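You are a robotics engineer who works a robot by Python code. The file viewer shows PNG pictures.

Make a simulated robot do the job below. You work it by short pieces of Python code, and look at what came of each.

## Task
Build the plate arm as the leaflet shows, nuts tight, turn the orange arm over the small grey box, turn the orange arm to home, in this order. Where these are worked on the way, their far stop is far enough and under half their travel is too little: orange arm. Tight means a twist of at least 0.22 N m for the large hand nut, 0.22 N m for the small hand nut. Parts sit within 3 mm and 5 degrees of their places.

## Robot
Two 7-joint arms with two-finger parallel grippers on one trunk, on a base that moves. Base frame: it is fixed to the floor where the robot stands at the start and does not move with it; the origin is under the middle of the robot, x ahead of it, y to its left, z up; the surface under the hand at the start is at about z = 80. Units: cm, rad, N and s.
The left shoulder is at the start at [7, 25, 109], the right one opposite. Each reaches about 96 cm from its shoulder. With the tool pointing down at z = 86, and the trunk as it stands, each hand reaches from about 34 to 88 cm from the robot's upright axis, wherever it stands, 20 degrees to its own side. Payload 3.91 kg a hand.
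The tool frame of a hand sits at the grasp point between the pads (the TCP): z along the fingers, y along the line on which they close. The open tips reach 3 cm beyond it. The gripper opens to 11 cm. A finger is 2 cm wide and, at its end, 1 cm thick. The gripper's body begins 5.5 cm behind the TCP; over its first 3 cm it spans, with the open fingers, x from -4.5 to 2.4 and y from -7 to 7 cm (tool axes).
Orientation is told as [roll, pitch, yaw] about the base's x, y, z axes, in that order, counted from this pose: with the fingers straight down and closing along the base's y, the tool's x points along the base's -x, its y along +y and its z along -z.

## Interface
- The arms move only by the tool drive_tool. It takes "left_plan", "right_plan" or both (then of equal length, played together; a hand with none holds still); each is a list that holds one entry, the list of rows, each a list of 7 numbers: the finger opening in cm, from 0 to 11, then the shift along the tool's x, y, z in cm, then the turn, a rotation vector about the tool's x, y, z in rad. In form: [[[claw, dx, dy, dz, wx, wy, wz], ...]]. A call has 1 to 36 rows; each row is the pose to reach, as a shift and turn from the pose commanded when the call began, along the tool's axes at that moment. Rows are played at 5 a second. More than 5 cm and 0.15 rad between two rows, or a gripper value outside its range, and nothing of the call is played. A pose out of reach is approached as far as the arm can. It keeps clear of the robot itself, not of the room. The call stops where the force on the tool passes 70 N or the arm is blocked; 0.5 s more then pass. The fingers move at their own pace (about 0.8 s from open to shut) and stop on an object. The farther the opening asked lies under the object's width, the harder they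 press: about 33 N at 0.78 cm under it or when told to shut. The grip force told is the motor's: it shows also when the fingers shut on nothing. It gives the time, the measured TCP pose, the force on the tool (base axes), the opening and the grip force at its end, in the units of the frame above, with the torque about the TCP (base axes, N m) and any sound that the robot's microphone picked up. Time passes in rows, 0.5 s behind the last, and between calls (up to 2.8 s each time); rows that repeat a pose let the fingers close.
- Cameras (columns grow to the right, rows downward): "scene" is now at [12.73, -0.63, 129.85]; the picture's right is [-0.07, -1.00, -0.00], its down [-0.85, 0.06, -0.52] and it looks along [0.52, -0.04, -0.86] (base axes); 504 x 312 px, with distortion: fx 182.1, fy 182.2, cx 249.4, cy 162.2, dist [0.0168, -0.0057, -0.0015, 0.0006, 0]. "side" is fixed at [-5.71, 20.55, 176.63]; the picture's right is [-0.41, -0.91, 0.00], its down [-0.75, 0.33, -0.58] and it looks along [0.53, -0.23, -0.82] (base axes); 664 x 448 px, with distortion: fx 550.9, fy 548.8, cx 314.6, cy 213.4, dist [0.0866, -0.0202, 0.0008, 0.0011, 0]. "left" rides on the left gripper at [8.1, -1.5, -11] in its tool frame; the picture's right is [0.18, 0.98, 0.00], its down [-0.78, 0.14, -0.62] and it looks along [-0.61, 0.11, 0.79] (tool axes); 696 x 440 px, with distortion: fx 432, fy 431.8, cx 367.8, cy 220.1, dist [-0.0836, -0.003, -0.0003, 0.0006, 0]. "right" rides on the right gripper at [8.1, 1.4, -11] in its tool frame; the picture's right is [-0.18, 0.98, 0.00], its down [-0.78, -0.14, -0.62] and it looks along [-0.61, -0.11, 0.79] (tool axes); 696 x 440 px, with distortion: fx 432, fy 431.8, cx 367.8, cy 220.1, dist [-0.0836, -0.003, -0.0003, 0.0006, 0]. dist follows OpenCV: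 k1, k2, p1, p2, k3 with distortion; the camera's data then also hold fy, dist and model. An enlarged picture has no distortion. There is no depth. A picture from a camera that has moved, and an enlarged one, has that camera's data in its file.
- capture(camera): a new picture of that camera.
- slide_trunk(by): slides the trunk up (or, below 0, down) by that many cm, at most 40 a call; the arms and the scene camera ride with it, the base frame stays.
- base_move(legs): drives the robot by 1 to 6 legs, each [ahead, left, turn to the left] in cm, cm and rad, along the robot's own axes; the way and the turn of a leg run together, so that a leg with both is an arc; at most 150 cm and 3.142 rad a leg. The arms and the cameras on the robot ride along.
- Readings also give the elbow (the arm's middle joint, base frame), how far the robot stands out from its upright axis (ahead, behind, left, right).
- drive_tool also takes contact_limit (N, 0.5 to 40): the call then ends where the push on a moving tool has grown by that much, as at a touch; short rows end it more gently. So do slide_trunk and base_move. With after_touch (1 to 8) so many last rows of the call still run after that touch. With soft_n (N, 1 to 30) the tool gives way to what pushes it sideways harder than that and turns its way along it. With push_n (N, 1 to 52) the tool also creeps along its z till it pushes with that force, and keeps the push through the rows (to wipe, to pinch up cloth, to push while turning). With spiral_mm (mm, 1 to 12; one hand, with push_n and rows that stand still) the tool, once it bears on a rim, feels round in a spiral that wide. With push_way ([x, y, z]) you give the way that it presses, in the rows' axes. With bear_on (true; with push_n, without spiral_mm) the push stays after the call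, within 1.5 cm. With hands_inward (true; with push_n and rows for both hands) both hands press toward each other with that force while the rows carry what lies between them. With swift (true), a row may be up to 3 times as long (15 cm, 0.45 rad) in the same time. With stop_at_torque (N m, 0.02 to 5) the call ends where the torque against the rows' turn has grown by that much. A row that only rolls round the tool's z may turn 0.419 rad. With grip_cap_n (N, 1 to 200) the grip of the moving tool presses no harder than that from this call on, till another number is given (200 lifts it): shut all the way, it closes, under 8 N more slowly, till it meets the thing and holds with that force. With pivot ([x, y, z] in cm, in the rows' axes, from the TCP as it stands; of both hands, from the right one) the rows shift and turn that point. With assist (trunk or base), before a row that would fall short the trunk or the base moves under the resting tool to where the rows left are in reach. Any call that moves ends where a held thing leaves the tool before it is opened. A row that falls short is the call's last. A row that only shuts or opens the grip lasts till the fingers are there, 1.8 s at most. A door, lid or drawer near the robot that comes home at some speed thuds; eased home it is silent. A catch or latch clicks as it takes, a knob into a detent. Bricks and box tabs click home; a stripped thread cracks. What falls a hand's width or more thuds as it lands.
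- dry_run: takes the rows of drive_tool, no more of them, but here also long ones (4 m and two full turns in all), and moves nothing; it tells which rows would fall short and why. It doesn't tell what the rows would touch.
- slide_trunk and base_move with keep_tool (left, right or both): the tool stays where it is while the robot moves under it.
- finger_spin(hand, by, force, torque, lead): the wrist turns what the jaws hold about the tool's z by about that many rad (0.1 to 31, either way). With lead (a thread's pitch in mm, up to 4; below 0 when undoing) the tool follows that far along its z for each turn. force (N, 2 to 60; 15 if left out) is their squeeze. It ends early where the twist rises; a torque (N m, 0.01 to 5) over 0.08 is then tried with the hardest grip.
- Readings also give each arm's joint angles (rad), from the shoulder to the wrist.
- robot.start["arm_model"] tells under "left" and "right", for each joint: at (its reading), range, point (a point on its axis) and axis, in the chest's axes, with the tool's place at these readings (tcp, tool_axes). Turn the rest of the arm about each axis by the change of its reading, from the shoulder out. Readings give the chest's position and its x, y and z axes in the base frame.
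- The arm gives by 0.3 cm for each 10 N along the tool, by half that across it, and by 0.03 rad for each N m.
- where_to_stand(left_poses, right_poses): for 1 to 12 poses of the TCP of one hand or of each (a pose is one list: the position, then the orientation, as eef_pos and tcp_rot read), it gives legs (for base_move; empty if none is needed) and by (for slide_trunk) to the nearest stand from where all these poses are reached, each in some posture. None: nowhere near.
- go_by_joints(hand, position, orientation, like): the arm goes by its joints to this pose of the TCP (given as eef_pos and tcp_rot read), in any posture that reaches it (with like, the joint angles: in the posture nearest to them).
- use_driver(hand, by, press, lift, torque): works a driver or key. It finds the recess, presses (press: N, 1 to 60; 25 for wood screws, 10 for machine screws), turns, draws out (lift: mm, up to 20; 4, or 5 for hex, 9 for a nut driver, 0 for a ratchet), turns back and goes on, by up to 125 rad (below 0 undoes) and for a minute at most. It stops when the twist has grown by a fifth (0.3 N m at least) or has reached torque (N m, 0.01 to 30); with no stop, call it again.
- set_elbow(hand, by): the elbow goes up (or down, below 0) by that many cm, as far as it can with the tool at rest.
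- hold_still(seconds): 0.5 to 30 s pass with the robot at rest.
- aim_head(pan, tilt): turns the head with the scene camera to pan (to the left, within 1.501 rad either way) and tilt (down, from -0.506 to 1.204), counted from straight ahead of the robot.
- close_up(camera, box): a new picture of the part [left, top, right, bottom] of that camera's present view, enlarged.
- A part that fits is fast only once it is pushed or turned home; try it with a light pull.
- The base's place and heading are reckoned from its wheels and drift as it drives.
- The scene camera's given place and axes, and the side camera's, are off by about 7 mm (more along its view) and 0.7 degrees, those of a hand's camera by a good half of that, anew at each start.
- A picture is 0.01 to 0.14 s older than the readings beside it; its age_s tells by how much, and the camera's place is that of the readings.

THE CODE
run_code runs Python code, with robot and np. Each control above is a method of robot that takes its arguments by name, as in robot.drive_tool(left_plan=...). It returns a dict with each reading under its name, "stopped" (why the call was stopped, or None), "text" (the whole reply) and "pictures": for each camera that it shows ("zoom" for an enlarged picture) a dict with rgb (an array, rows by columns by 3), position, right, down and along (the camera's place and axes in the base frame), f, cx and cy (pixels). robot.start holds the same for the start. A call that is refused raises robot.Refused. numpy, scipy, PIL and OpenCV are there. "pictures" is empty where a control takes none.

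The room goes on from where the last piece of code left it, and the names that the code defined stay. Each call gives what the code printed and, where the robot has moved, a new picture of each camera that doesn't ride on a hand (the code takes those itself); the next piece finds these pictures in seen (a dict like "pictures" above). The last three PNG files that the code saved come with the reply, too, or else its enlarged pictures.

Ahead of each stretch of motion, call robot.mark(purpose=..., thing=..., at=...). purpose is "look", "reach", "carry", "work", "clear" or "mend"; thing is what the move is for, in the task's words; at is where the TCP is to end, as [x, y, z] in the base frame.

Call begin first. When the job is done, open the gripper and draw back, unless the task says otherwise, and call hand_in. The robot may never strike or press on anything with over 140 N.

Request:
begin()

```text
The code runs in /workdir/runs/start0.
time: 0.0
left_eef_pos: [56.1, 10.6, 115.31]
left_tcp_rot: [0.0, 0.002, 0.001]
left_wrist_force: [-0.2, 0.1, 0.3]
left_wrist_torque: [-0.03, 0.01, -0.01]
left_width: 10.99
left_gripper_force: 0.0
left_joint angles: [1.81, 0.464, -1.222, 1.592, -1.328, 2.011, -1.922]
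left_elbow: [42.55, 40.97, 118.28]
right_eef_pos: [46.16, -32.01, 108.08]
right_tcp_rot: [0.001, 0.001, 0.001]
right_wrist_force: [-0.3, -0.3, 0.4]
right_wrist_torque: [0.04, -0.01, -0.02]
right_width: 11.0
right_gripper_force: 0.0
right_joint angles: [1.621, 1.086, -1.1, 2.053, -1.293, 2.011, -2.107]
right_elbow: [27.04, -59.51, 110.78]
trunk travel left (down, up): [-52.5, 41.5]
robot x, y, heading: [-0.35, -0.25, 0.002]
stands out: [61.2, 29.0, 49.2, 67.8]
chest position: [0.47, -0.12, 108.95]
chest axes: [[1.0, 0.0, -0.0038], [0.0, 1.0, 0.0009], [0.0038, -0.0009, 1.0]]
head pan, tilt: [-0.072, 1.023]
at 0 s; pictures: scene, side
```

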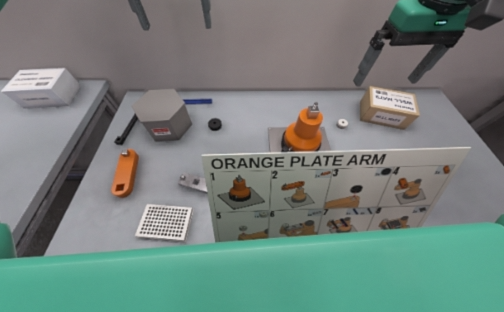

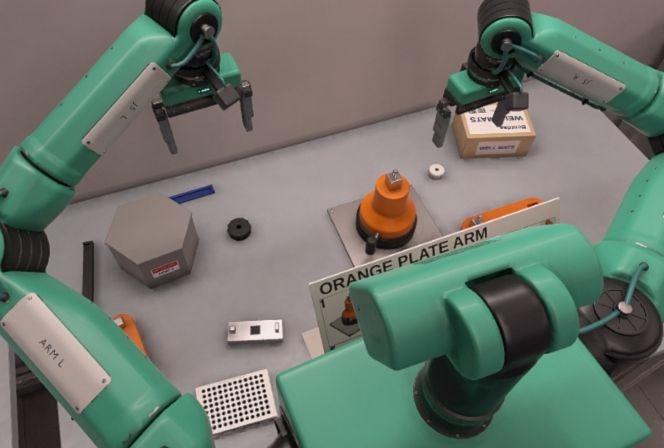

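```python
import cv2, numpy as np
from PIL import Image
print(robot.start.keys())
print(robot.start.get('arm_model'))
def save(p,name,scale=1):
    im=Image.fromarray(np.array(p['rgb']).astype(np.uint8))
    if scale!=1: im=im.resize((int(im.width*scale),int(im.height*scale)),Image.LANCZOS)
    im.save(name)
r=robot.close_up(camera='scene',box=[195,140,480,250])
print(r['text']); z=r['pictures']['zoom']; print({k:v for k,v in z.items() if k!='rgb'}, z['rgb'].shape)
save(z,'a.png')
r=robot.capture(camera='left'); save(r['pictures']['left'],'b.png')
r=robot.capture(camera='right'); save(r['pictures']['right'],'c.png')
```

```text
dict_keys(['stopped', 'text', 'time', 'left_eef_pos', 'left_tcp_rot', 'left_wrist_force', 'left_wrist_torque', 'left_width', 'left_gripper_force', 'left_joint angles', 'left_elbow', 'right_eef_pos', 'right_tcp_rot', 'right_wrist_force', 'right_wrist_torque', 'right_width', 'right_gripper_force', 'right_joint angles', 'right_elbow', 'trunk travel left (down, up)', 'robot x, y, heading', 'stands out', 'chest position', 'chest axes', 'head pan, tilt', 'pictures', 'arm_model'])
{'left': {'at': [1.80921, 0.46408, -1.22208, 1.59191, -1.32767, 2.01079, -1.92143], 'range': [[-1.15192, 2.96706], [-0.40143, 2.56563], [-2.56563, 2.56563], [0.03491, 2.51327], [-2.86234, 2.86234], [-2.00713, 2.00713], [-3.00197, 3.00197]], 'point': [[6.59, 17.54, 0.04], [6.59, 25.1, 0.04], [17.0, 30.47, 2.61], [41.96, 41.33, 9.47], [47.36, 32.13, 14.99], [55.11, 10.76, 25.77], [55.15, 10.76, 20.27]], 'axis': [[0.0, -1.0, 0.0009], [-0.2398, 0.0008, 0.9708], [-0.8681, -0.4478, -0.2141], [0.3739, -0.3063, -0.8754], [-0.308, 0.8493, -0.4287], [0.9391, 0.3435, 0.0059], [-0.0066, 0.0009, 1.0]], 'slides': [False, False, False, False, False, False, False], 'tcp': [55.24, 10.74, 6.77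], 'tool_axes': [[-1.0, 0.0, -0.0066], [0.0, 1.0, -0.0009], [0.0066, -0.0009, -1.0]]}, 'right': {'at': [1.62193, 1.08507, -1.09921, 2.05181, -1.29399, 2.01044, -2.10731], 'range': [[-1.15192, 2.96706], [-0.40143, 2.56563], [-2.56563, 2.56563], [0.03491, 2.51327], [-2.86234, 2.86234], [-2.00713, 2.00713], [-3.00197, 3.00197]], 'point': [[6.59, -17.34, 0.07], [6.59, -24.9, 0.08], [12.18, -35.52, 0.4], [26.76, -59.44, 2.13], [33.73, -51.41, 7.7], [45.29, -31.83, 18.47], [45.33, -31.84, 12.97]], 'axis': [[0.0, -1.0, 0.0009], [0.0548, -0.0009, -0.9985], [0.4662, -0.8843, 0.0264], [-0.45, -0.2113, 0.8677], [0.4596, 0.7782, 0.4279], [-0.8595, 0.511, -0.0062], [0.0067, -0.001, -1.0]], 'slides': [False, False, False, False, False, False, False], 'tcp': [45.42, -31.85, -0.53], 'tool_axes': [[-1.0, -0.0001, -0.0067], [-0.0001, 1.0, -0.001], [0.0067, -0.001, -1.0]]}}
1.79 times; it has an f, cx and cy of its own
{'position': array([ 12.73,  -0.63, 129.85]), 'right': array([-7.170e-02, -9.974e-01, -6.000e-04]), 'down': array([-0.8531,  0.0617, -0.5182]), 'along': array([ 0.5169, -0.0367, -0.8553]), 'f': 325.3, 'cx': 97.1, 'cy': 97.7, 'age_s': 0.024} (313, 504, 3)
at 0 s; pictures: a.png, b.png, c.png
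```

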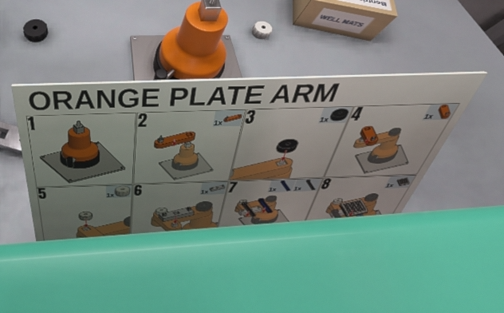

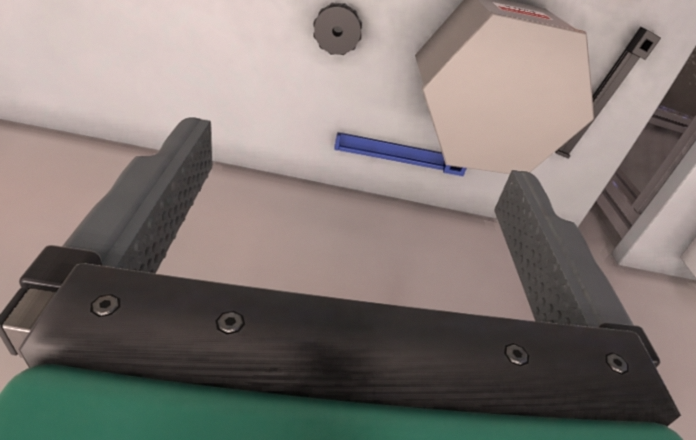

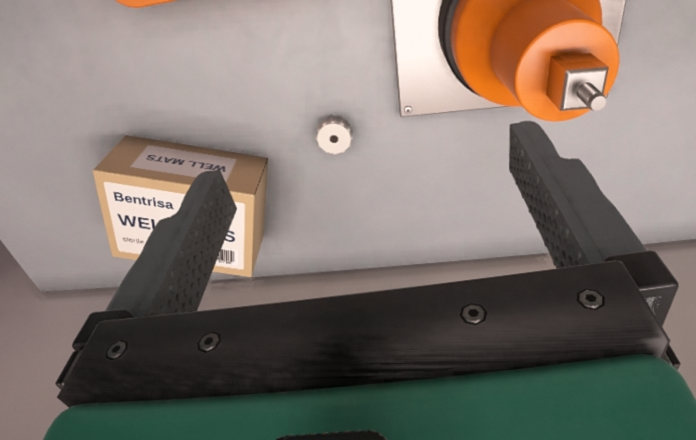

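```python
def zoom(cam,box,name=None,scale=1):
    r=robot.close_up(camera=cam,box=box); z=r['pictures']['zoom']
    if name: save(z,name,scale)
    return z
zoom('scene',[205,160,300,220],'a.png',2)
zoom('scene',[300,155,395,215],'b.png',2)
zoom('scene',[375,150,470,210],'c.png',2)
```

```text
at 0 s; pictures: a.png, b.png, c.png
```

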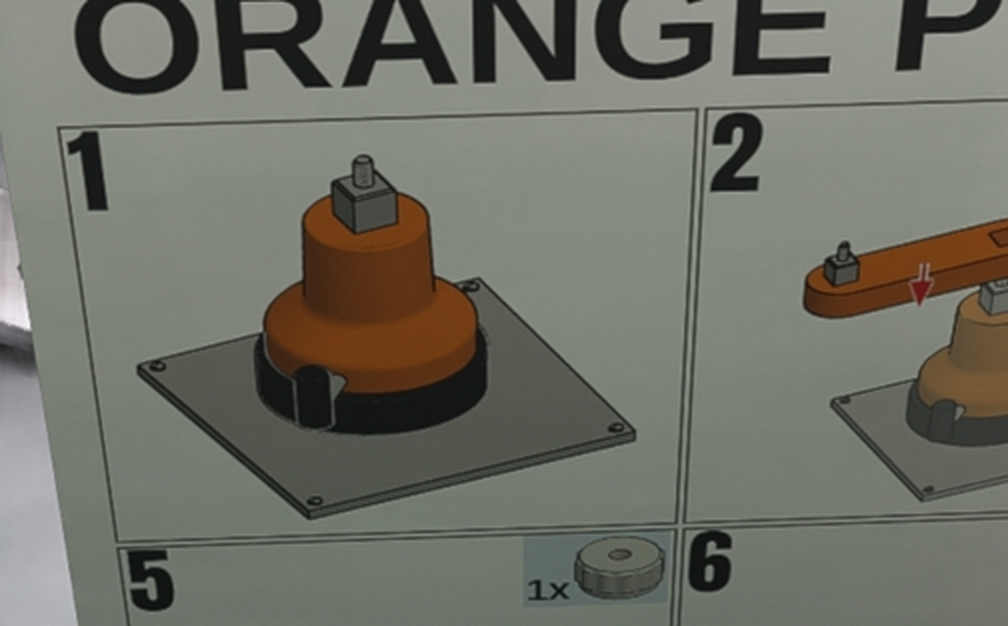

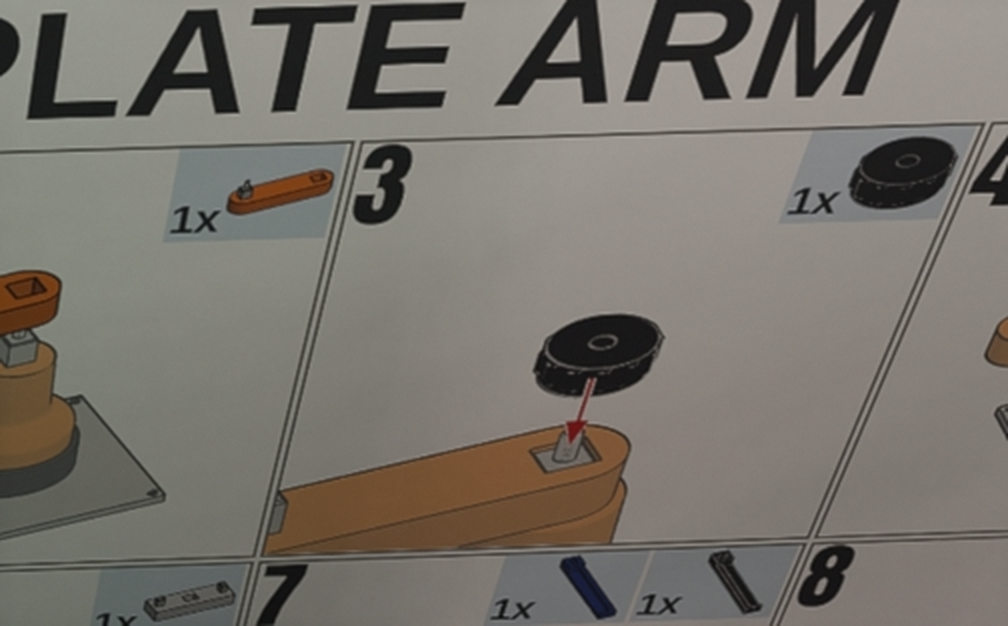

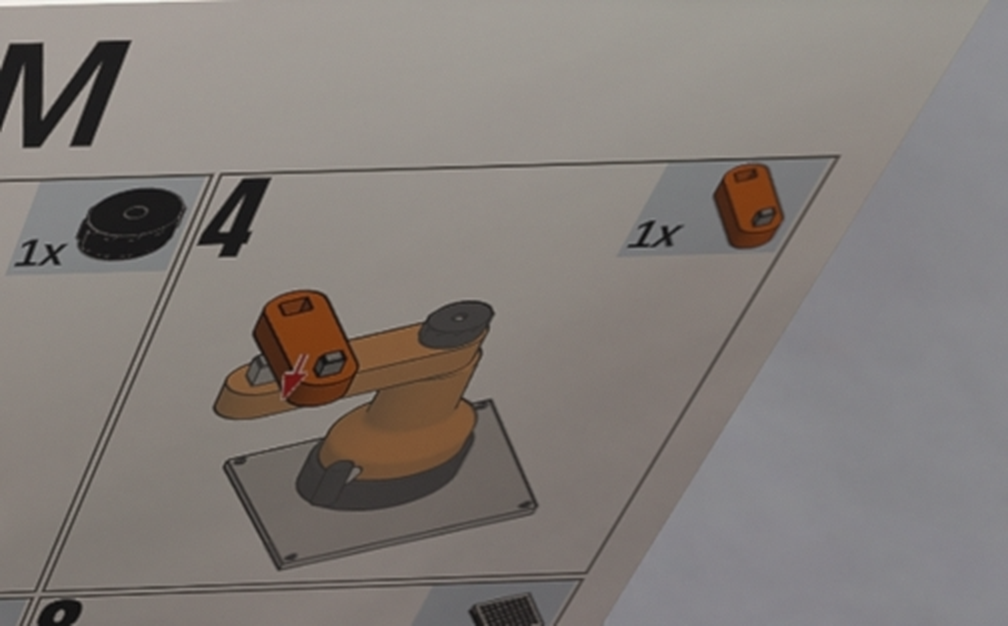

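```python
zoom('scene',[205,200,290,253],'a.png',2)
zoom('scene',[265,195,350,248],'b.png',2)
zoom('scene',[340,190,435,249],'c.png',2)
```

```text
at 0 s; pictures: a.png, b.png, c.png
```

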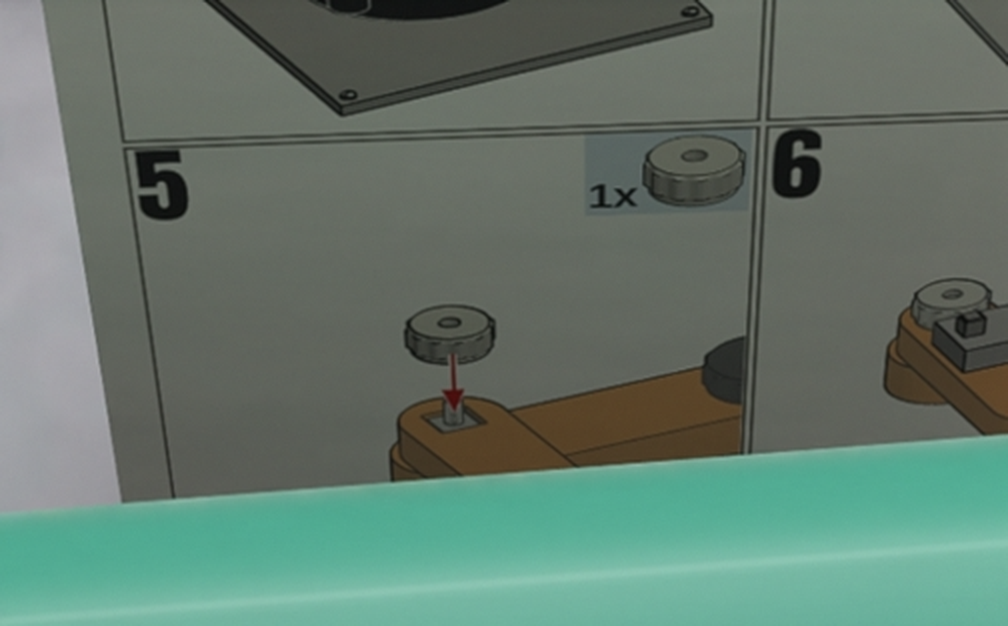

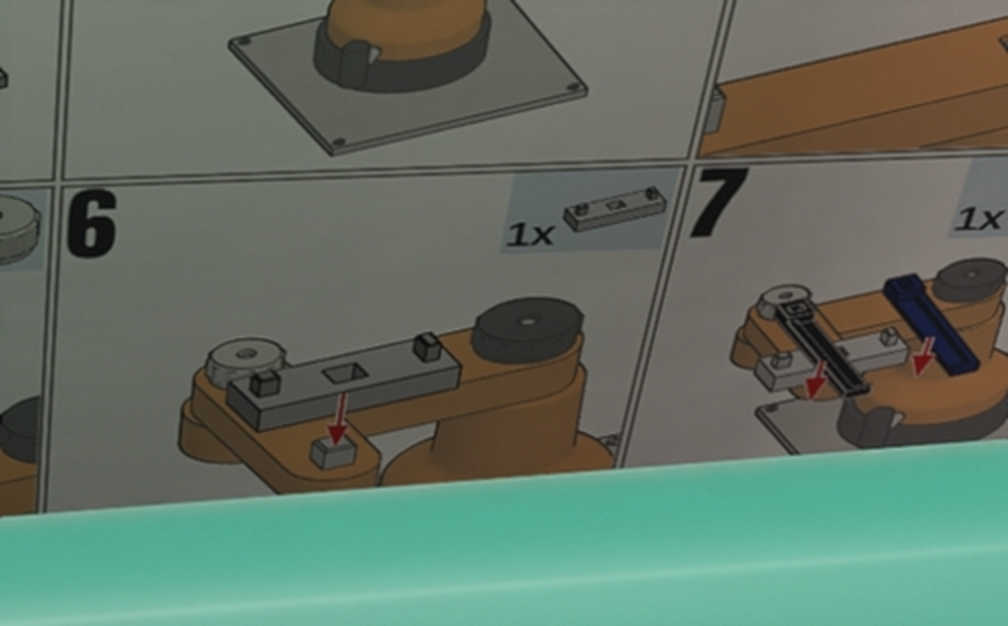

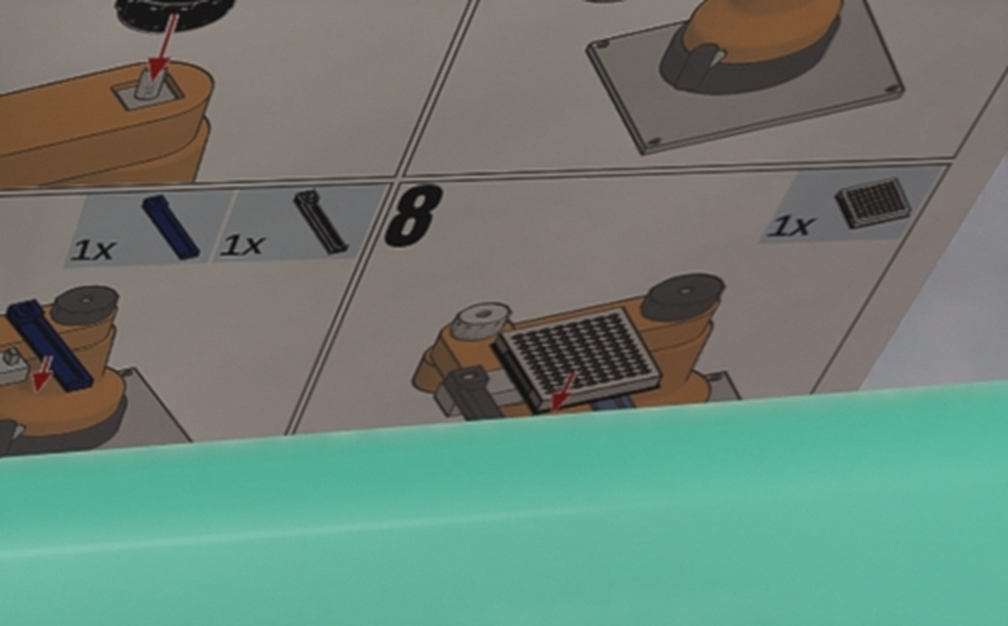

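```python
zoom('side',[320,140,580,315],'a.png',1.6)
zoom('side',[60,160,320,335],'b.png',1.6)
zoom('side',[100,273,360,448],'c.png',1.6)
```

```text
at 0 s; pictures: a.png, b.png, c.png
```

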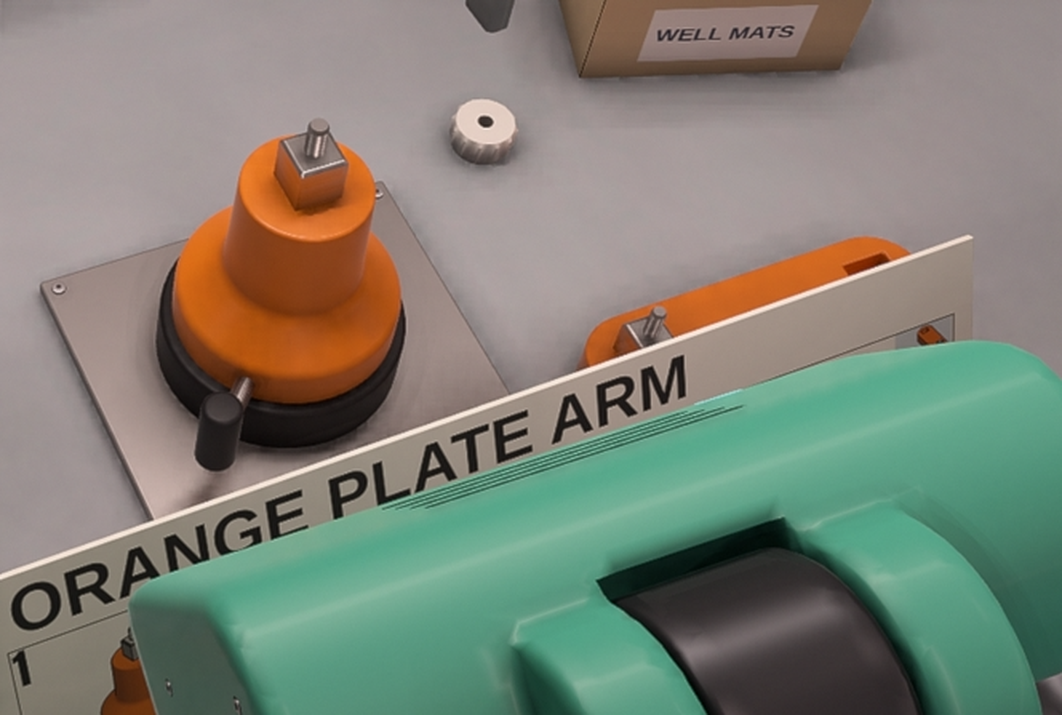

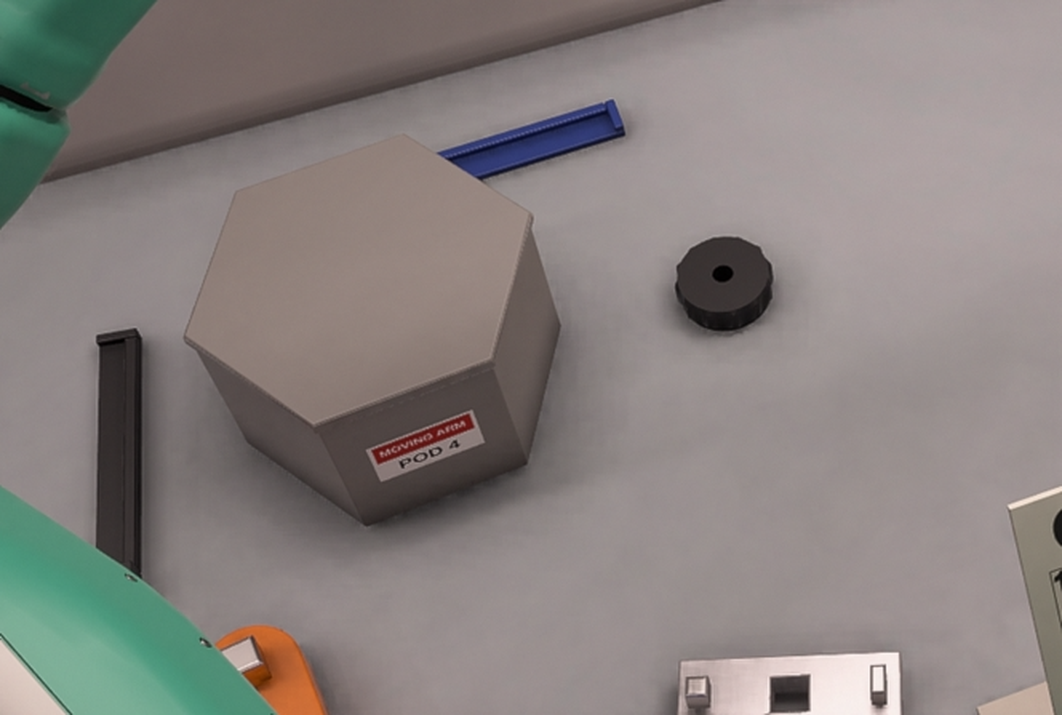

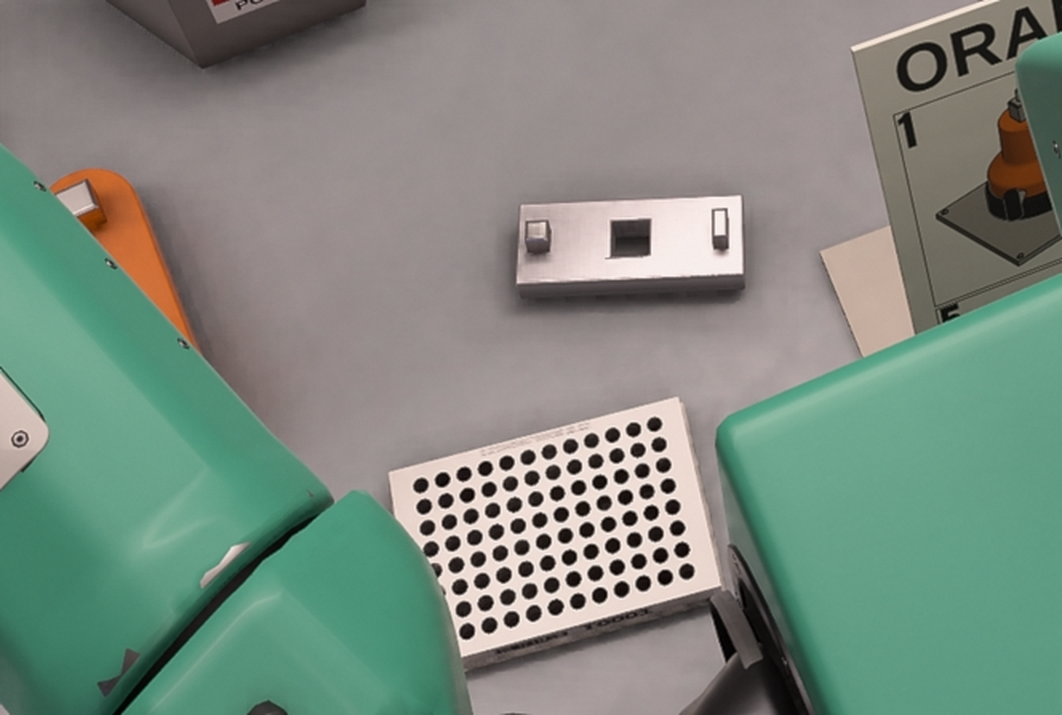

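```python
from scipy.spatial.transform import Rotation as Rot
np.set_printoptions(precision=2,suppress=True,linewidth=150)
S=robot.capture(camera='scene')['pictures']['scene']; D=robot.capture(camera='side')['pictures']['side']
L0=robot.capture(camera='left')['pictures']['left']; R0=robot.capture(camera='right')['pictures']['right']
for p in (S,D,L0,R0): print({k:v for k,v in p.items() if k!='rgb'})
def ray(p,u,v):
    f=p['f']; fy=p.get('fy',f)
    if 'dist' in p and p['dist'] is not None:
        K=np.array([[f,0,p['cx']],[0,fy,p['cy']],[0,0,1.]])
        x,y=cv2.undistortPoints(np.array([[[u,v]]],float),K,np.array(p['dist'],float))[0,0]
    else: x,y=(u-p['cx'])/f,(v-p['cy'])/fy
    d=np.array(p['right'])*x+np.array(p['down'])*y+np.array(p['along'])
    return np.array(p['position'],float),d/np.linalg.norm(d)
def onz(p,u,v,z):
    o,d=ray(p,u,v); return o+d*(z-o[2])/d[2]
def tri(*obs):
    A=np.zeros((3,3));b=np.zeros(3);rs=[]
    for p,u,v in obs:
        o,d=ray(p,u,v);M=np.eye(3)-np.outer(d,d);A+=M;b+=M@o;rs.append((o,M))
    X=np.linalg.solve(A,b); return X,np.array([np.linalg.norm(M@(X-o)) for o,M in rs])
def proj(p,X):
    X=np.atleast_2d(np.array(X,float))-np.array(p['position'])
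    c=np.stack([X@np.array(p['right']),X@np.array(p['down']),X@np.array(p['along'])],1)
    f=p['f']; fy=p.get('fy',f)
    K=np.array([[f,0,p['cx']],[0,fy,p['cy']],[0,0,1.]])
    dist=np.array(p['dist'],float) if p.get('dist') is not None else np.zeros(5)
    return cv2.projectPoints(c,np.zeros(3),np.zeros(3),K,dist)[0][:,0]
print('leaf TL',tri((S,202,154),(D,309,283)))
print('leaf TR',tri((S,471,148),(D,559,198)))
print('black nut',tri((S,214.5,123),(D,237,227),(L0,337,31)))
print('white nut',tri((S,342.5,122),(D,436,170),(R0,334,138)))
print('stud top',tri((S,316,103),(D,395,171),(R0,599,102)))
print('plate corner far right',tri((S,324,127),(D,413.5,184.5),(R0,401,115)))
```

```text
{'position': array([ 12.73,  -0.63, 129.85]), 'right': array([-0.07, -1.  , -0.  ]), 'down': array([-0.85,  0.06, -0.52]), 'along': array([ 0.52, -0.04, -0.86]), 'f': 182.1, 'cx': 249.4, 'cy': 162.2, 'fy': 182.2, 'dist': array([ 0.02, -0.01, -0.  ,  0.  ,  0.  ]), 'model': 'radial', 'age_s': 0.024}
{'position': array([ -5.71,  20.55, 176.63]), 'right': array([-0.41, -0.91,  0.  ]), 'down': array([-0.75,  0.33, -0.58]), 'along': array([ 0.53, -0.23, -0.82]), 'f': 550.9, 'cx': 314.6, 'cy': 213.4, 'fy': 548.8, 'dist': array([ 0.09, -0.02,  0.  ,  0.  ,  0.  ]), 'model': 'radial', 'age_s': 0.065}
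{'position': array([ 48.14,   8.86, 126.27]), 'right': array([-0.18,  0.98,  0.  ]), 'down': array([0.78, 0.14, 0.62]), 'along': array([ 0.61,  0.11, -0.79]), 'f': 432.0, 'cx': 367.8, 'cy': 220.1, 'fy': 431.8, 'dist': array([-0.08, -0.  , -0.  ,  0.  ,  0.  ]), 'model': 'radial', 'age_s': 0.044}
{'position': array([ 38.15, -30.64, 119.3 ]), 'right': array([0.18, 0.98, 0.  ]), 'down': array([ 0.78, -0.14,  0.61]), 'along': array([ 0.6 , -0.11, -0.79]), 'f': 432.0, 'cx': 367.8, 'cy': 220.1, 'fy': 431.8, 'dist': array([-0.08, -0.  , -0.  ,  0.  ,  0.  ]), 'model': 'radial', 'age_s': 0.054}
leaf TL (array([ 29.37,   5.83, 105.52]), array([0.13, 0.13]))
leaf TR (array([ 26.64, -35.46, 106.84]), array([0.01, 0.01]))
black nut (array([59.95,  8.6 , 80.46]), array([0.16, 0.59, 0.69]))
white nut (array([ 56.84, -37.38,  80.45]), array([0.29, 0.51, 0.25]))
stud top (array([ 48.65, -20.05,  97.55]), array([0.24, 0.44, 0.4 ]))
plate corner far right (array([ 55.65, -30.65,  79.91]), array([0.09, 0.51, 0.43]))
at 0 s; pictures: none, as the robot has not moved
```

```python
np.set_printoptions(precision=3,suppress=True,linewidth=150)
def plane(p,a,b):
    o,d1=ray(p,*a);_,d2=ray(p,*b);n=np.cross(d1,d2);return o,n/np.linalg.norm(n)
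o1,n1=plane(S,(202,154),(215.3,242)); o2,n2=plane(D,(309,283),(324.5,354))
d=np.cross(n1,n2);d/=np.linalg.norm(d);print(d)
TL=np.array([29.37,5.83,105.9]);TR=np.array([26.9,-35.4,106.3])
n=np.cross(TR-TL,d);n/=np.linalg.norm(n);print(n)
def onpl(p,u,v,P,n):
    o,dd=ray(p,u,v);return o+dd*((P-o)@n)/(dd@n)
for uv in [(202,154),(211,172),(216.5,211.5),(220,241),(269,171),(268,210),(266,238),(454,165),(430,205),(425,224)]:
    print(uv,onpl(S,*uv,TL,n))
for nm,uv in dict(plate=(165,222),bar=(195,183),fore=(125,173),pod=(163,105),blue=(197,101),black=(125,130),tblFL=(126,91),tblFR=(440,87),tblL=(72,252)).items(): print(nm,onz(S,*uv,80))
```

```text
[-0.492  0.027 -0.87 ]
[ 0.868 -0.057 -0.493]
(202, 154) [ 29.312   5.726 105.81 ]
(211, 172) [ 27.58    4.774 102.872]
(216.5, 211.5) [23.172  4.962 95.092]
(220, 241) [18.979  5.264 87.678]
(269, 171) [ 27.01   -4.934 102.985]
(268, 210) [22.676 -4.885 95.353]
(266, 238) [18.76  -4.566 88.423]
(454, 165) [ 25.486 -35.036 103.77 ]
(430, 205) [ 21.229 -34.982  96.271]
(425, 224) [ 18.665 -36.217  91.901]
plate [25.89  20.991 80.   ]
bar [36.768 13.987 80.   ]
fore [41.699 35.659 80.   ]
pod [71.45  29.208 80.   ]
blue [72.877 16.092 80.   ]
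black [59.348 40.442 80.   ]
tblFL [80.889 45.832 80.   ]
tblFR [ 73.573 -84.739  80.   ]
tblL [20.286 42.4   80.   ]
at 0 s; pictures: none, as the robot has not moved
```

```python
robot.mark(purpose='look',thing='leaflet',at=[45.1,10.6,115.3])
r=robot.base_move(legs=[[-11,0,0]]); print(r['text'])
zoom('scene',[195,110,470,280],'a.png',2)
```

```text
time: 1.8
left_eef_pos: [45.43, 10.56, 115.23]
left_tcp_rot: [0.002, 0.002, 0.001]
left_wrist_force: [-0.2, 0.3, 0.4]
left_wrist_torque: [0.0, 0.0, -0.02]
left_width: 10.99
left_gripper_force: 0.0
left_joint angles: [1.81, 0.463, -1.223, 1.588, -1.328, 2.012, -1.923]
left_elbow: [31.54, 40.84, 118.25]
right_eef_pos: [35.39, -32.09, 108.0]
right_tcp_rot: [0.003, 0.001, 0.001]
right_wrist_force: [-0.2, 0.2, -0.7]
right_wrist_torque: [-0.01, 0.01, -0.01]
right_width: 11.0
right_gripper_force: 0.1
right_joint angles: [1.621, 1.084, -1.1, 2.051, -1.293, 2.011, -2.108]
right_elbow: [16.32, -59.68, 110.85]
trunk travel left (down, up): [-52.5, 41.5]
robot x, y, heading: [-10.43, 0.02, 0.003]
stands out: [61.4, 29.0, 49.2, 67.8]
chest position: [-10.47, -0.16, 109.04]
chest axes: [[1.0, -0.0008, -0.0042], [0.0008, 1.0, 0.0009], [0.0042, -0.0009, 1.0]]
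head pan, tilt: [-0.072, 1.023]
at 2 s; pictures: scene, side, a.png
```

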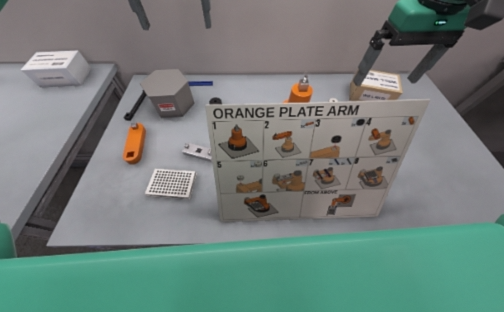

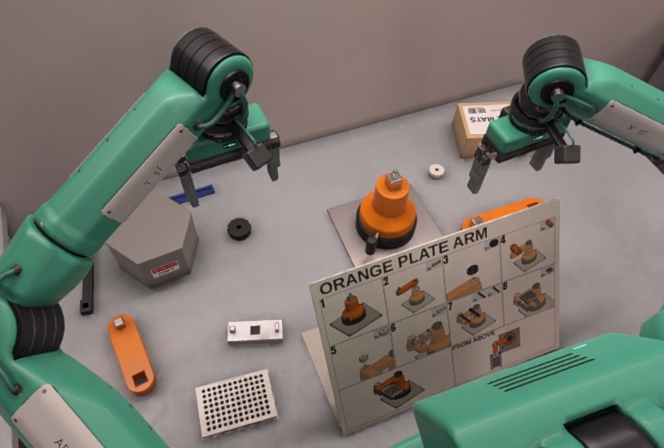

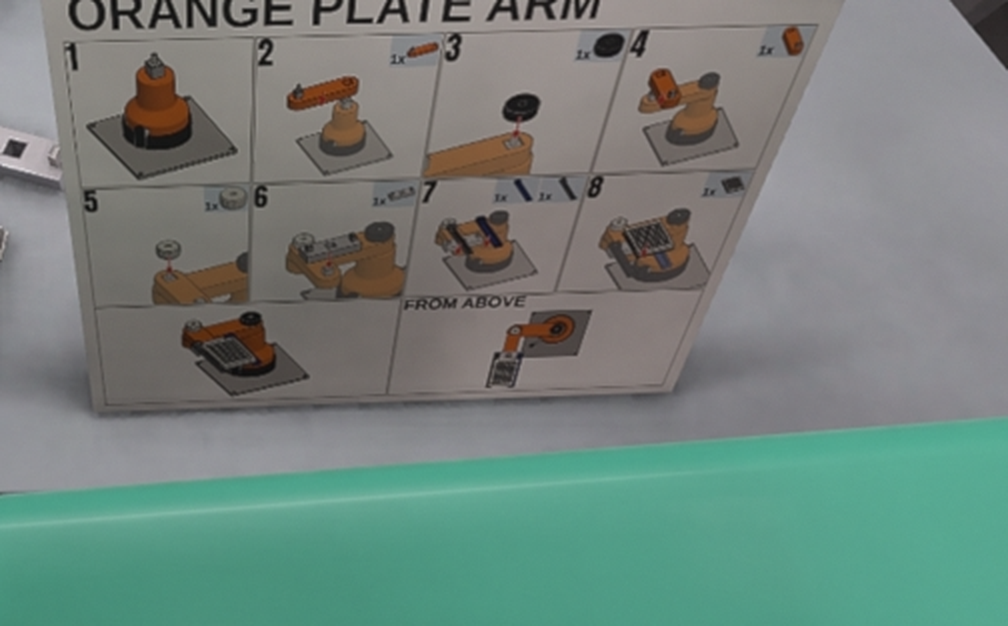

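```python
S1=seen['scene'];D1=seen['side']
zoom('side',[445,315,545,382],'a.png',1.6)
zoom('side',[355,355,445,415],'b.png',1.6)
zoom('scene',[310,185,372,223],'c.png',2)
```

```text
at 2 s; pictures: a.png, b.png, c.png
```

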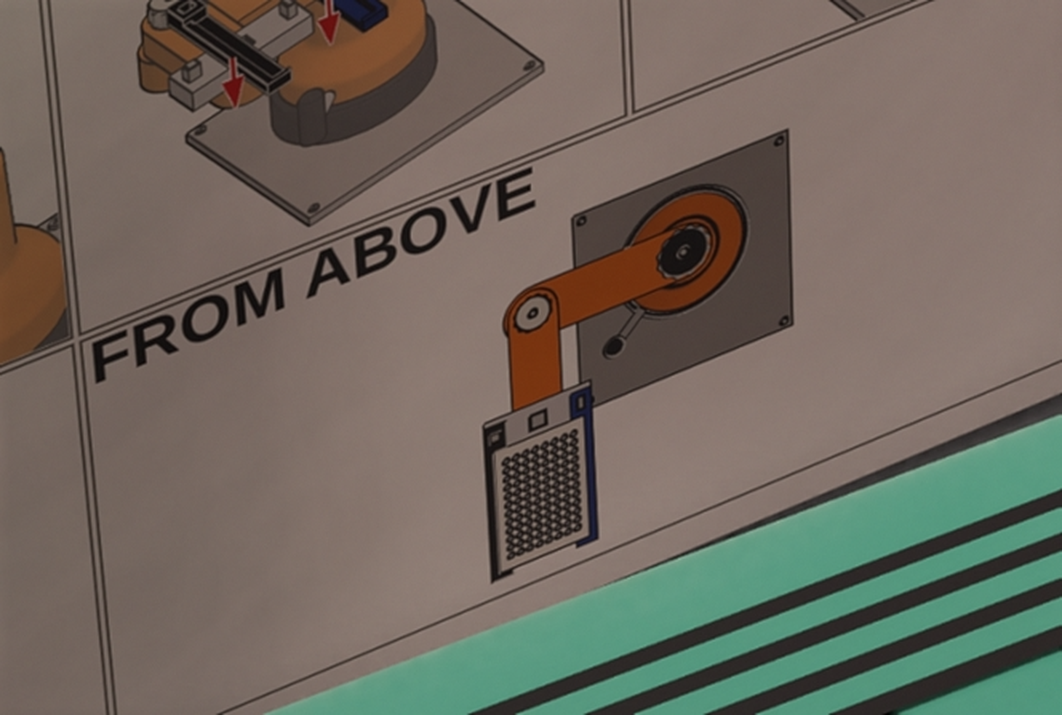

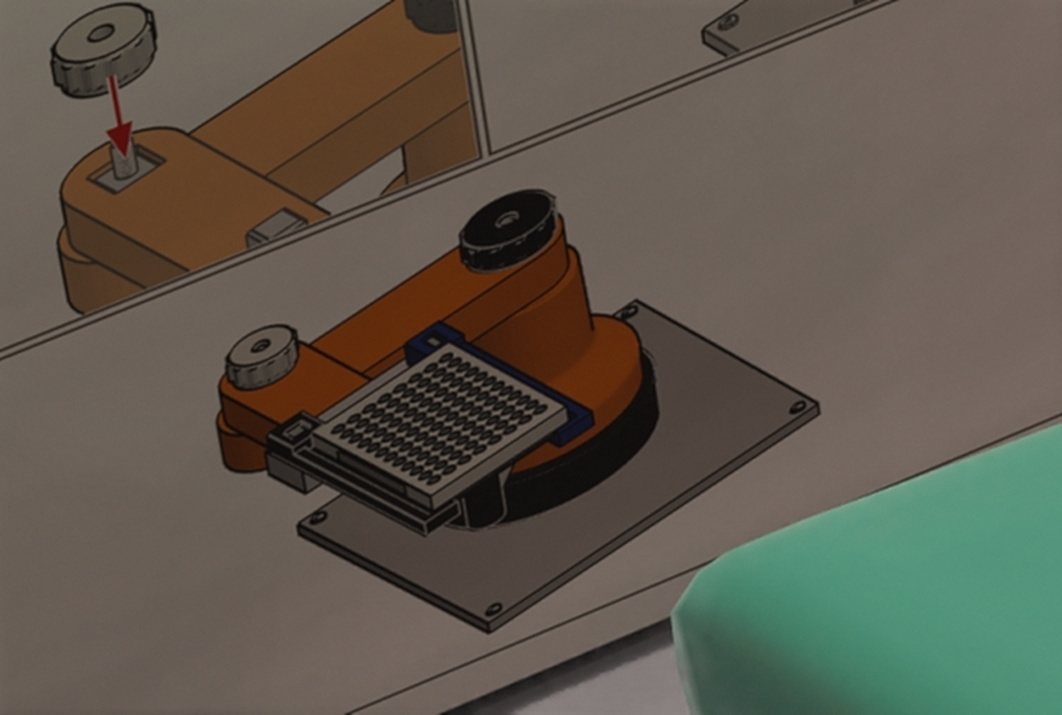

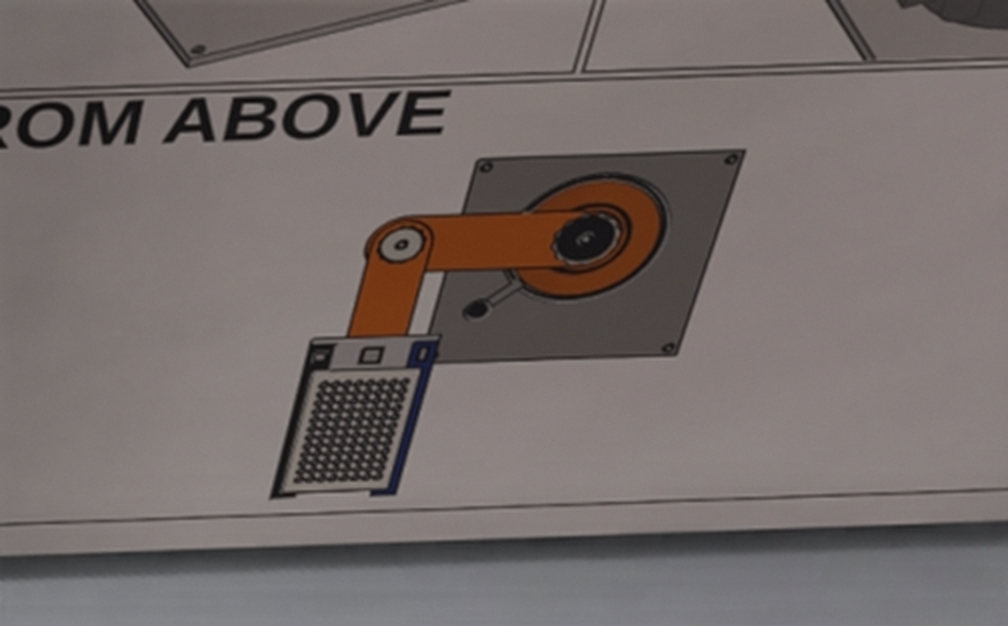

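```python
zoom('side',[385,305,465,365],'a.png',1.6)
zoom('side',[435,283,515,343],'b.png',1.6)
zoom('side',[490,265,570,325],'c.png',1.6)
```

```text
at 2 s; pictures: a.png, b.png, c.png
```

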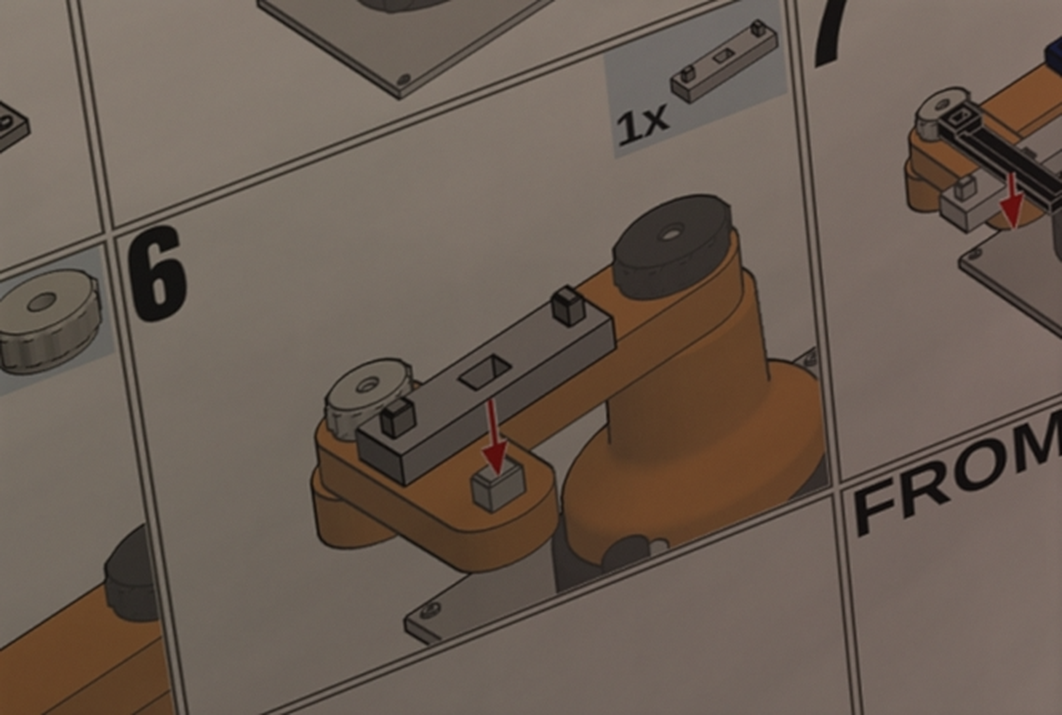

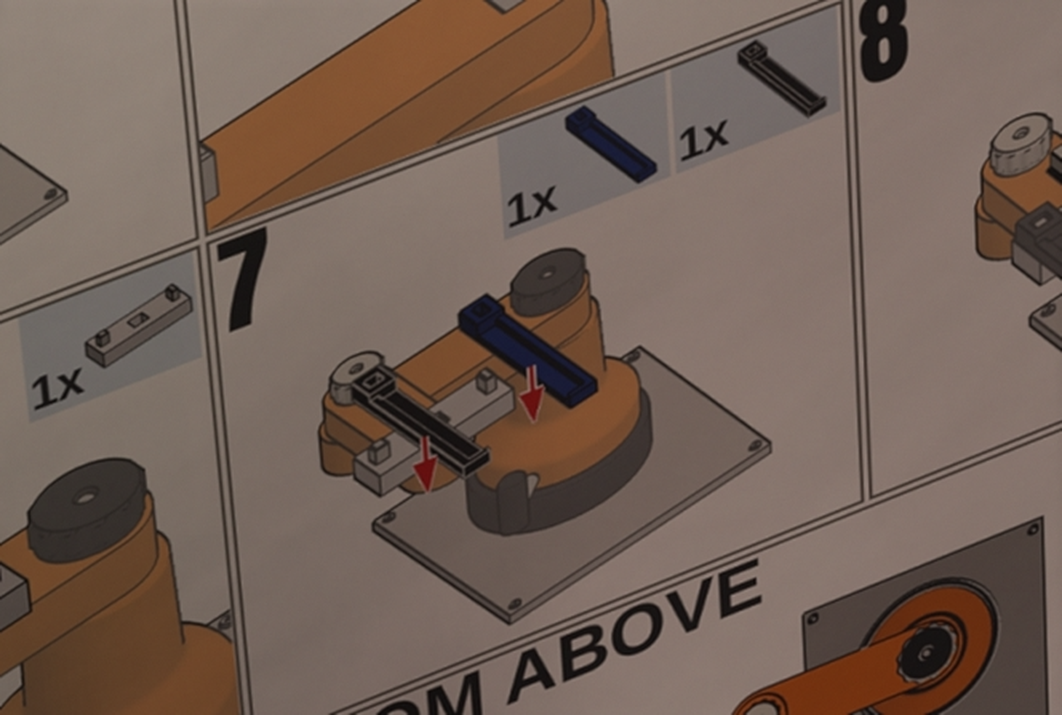

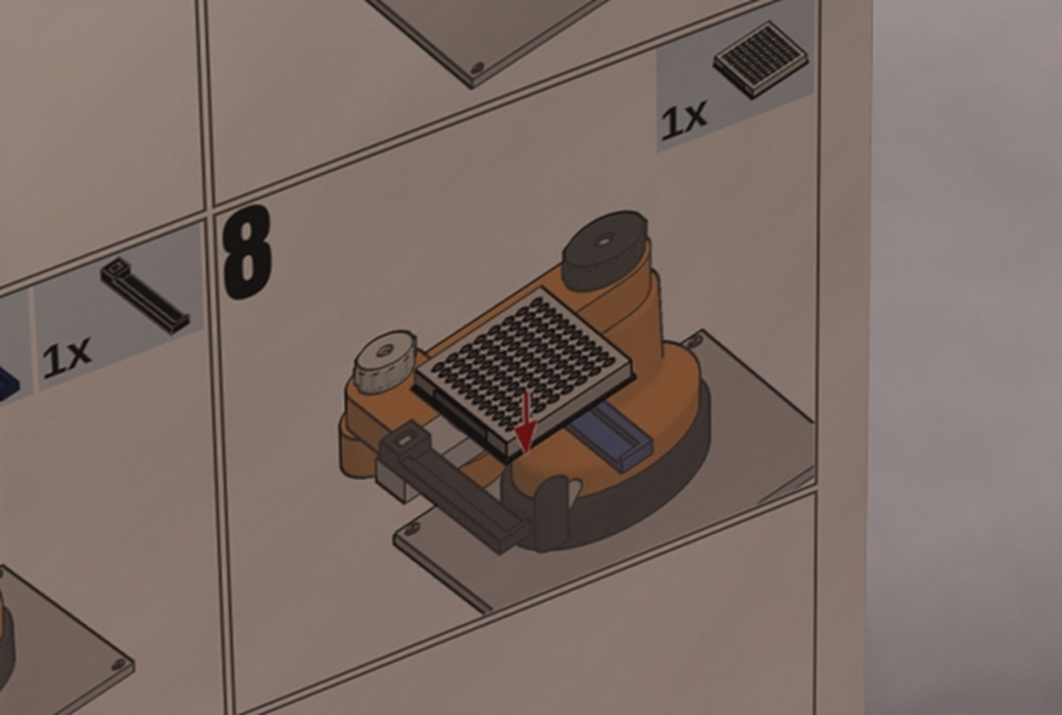

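```python
def rect(p,P0,ex,ey,w,h,res):
    # picture of the plane P0+ex*u+ey*v
    U,V=np.meshgrid(np.arange(int(w*res))/res,np.arange(int(h*res))/res)
    X=P0+U[...,None]*ex+V[...,None]*ey
    Xc=X-np.array(p['position'])
    x=Xc@np.array(p['right'])/(Xc@np.array(p['along']));y=Xc@np.array(p['down'])/(Xc@np.array(p['along']))
    if p.get('dist') is not None:
        k1,k2,p1,p2,k3=p['dist'];r2=x*x+y*y;s=1+k1*r2+k2*r2*r2
        x,y=x*s+2*p1*x*y+p2*(r2+2*x*x),y*s+p1*(r2+2*y*y)+2*p2*x*y
    return cv2.remap(np.array(p['rgb']).astype(np.uint8),(x*p['f']+p['cx']).astype(np.float32),(y*p.get('fy',p['f'])+p['cy']).astype(np.float32),cv2.INTER_CUBIC)
for nm,a,b in [('TL',(205,105),(309,283)),('TR',(431,99),(559,198)),('BL',(220,222),(343,434)),('BR',(379,216),(560,349))]:
    print(nm,tri((S1,*a),(D1,*b)))
z=zoom('side',[445,315,545,382])
TL=tri((S1,205,105),(D1,309,283))[0];TR=tri((S1,431,99),(D1,559,198))[0];BL=tri((S1,220,222),(D1,343,434))[0]
ex=(TR-TL)/np.linalg.norm(TR-TL);ey=BL-TL;ey-=ex*(ey@ex);ey/=np.linalg.norm(ey)
im=rect(z,TL+ex*24+ey*19.5,ex,ey,14,11,75)
Image.fromarray(np.clip(im.astype(float)*1.7,0,255).astype(np.uint8)).save('a.png')
zoom('side',[320,160,450,275],'b.png',1.6)
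r=robot.capture(camera='right');R1=r['pictures']['right'];save(R1,'c.png',1.5)
```

```text
TL (array([ 29.089,   5.841, 106.124]), array([0.203, 0.203]))
TR (array([ 26.427, -35.204, 107.205]), array([0.042, 0.042]))
BL (array([14.157,  6.544, 78.827]), array([0.094, 0.094]))
BR (array([ 10.258, -30.089,  88.888]), array([0.37, 0.37]))
at 2 s; pictures: a.png, b.png, c.png
```

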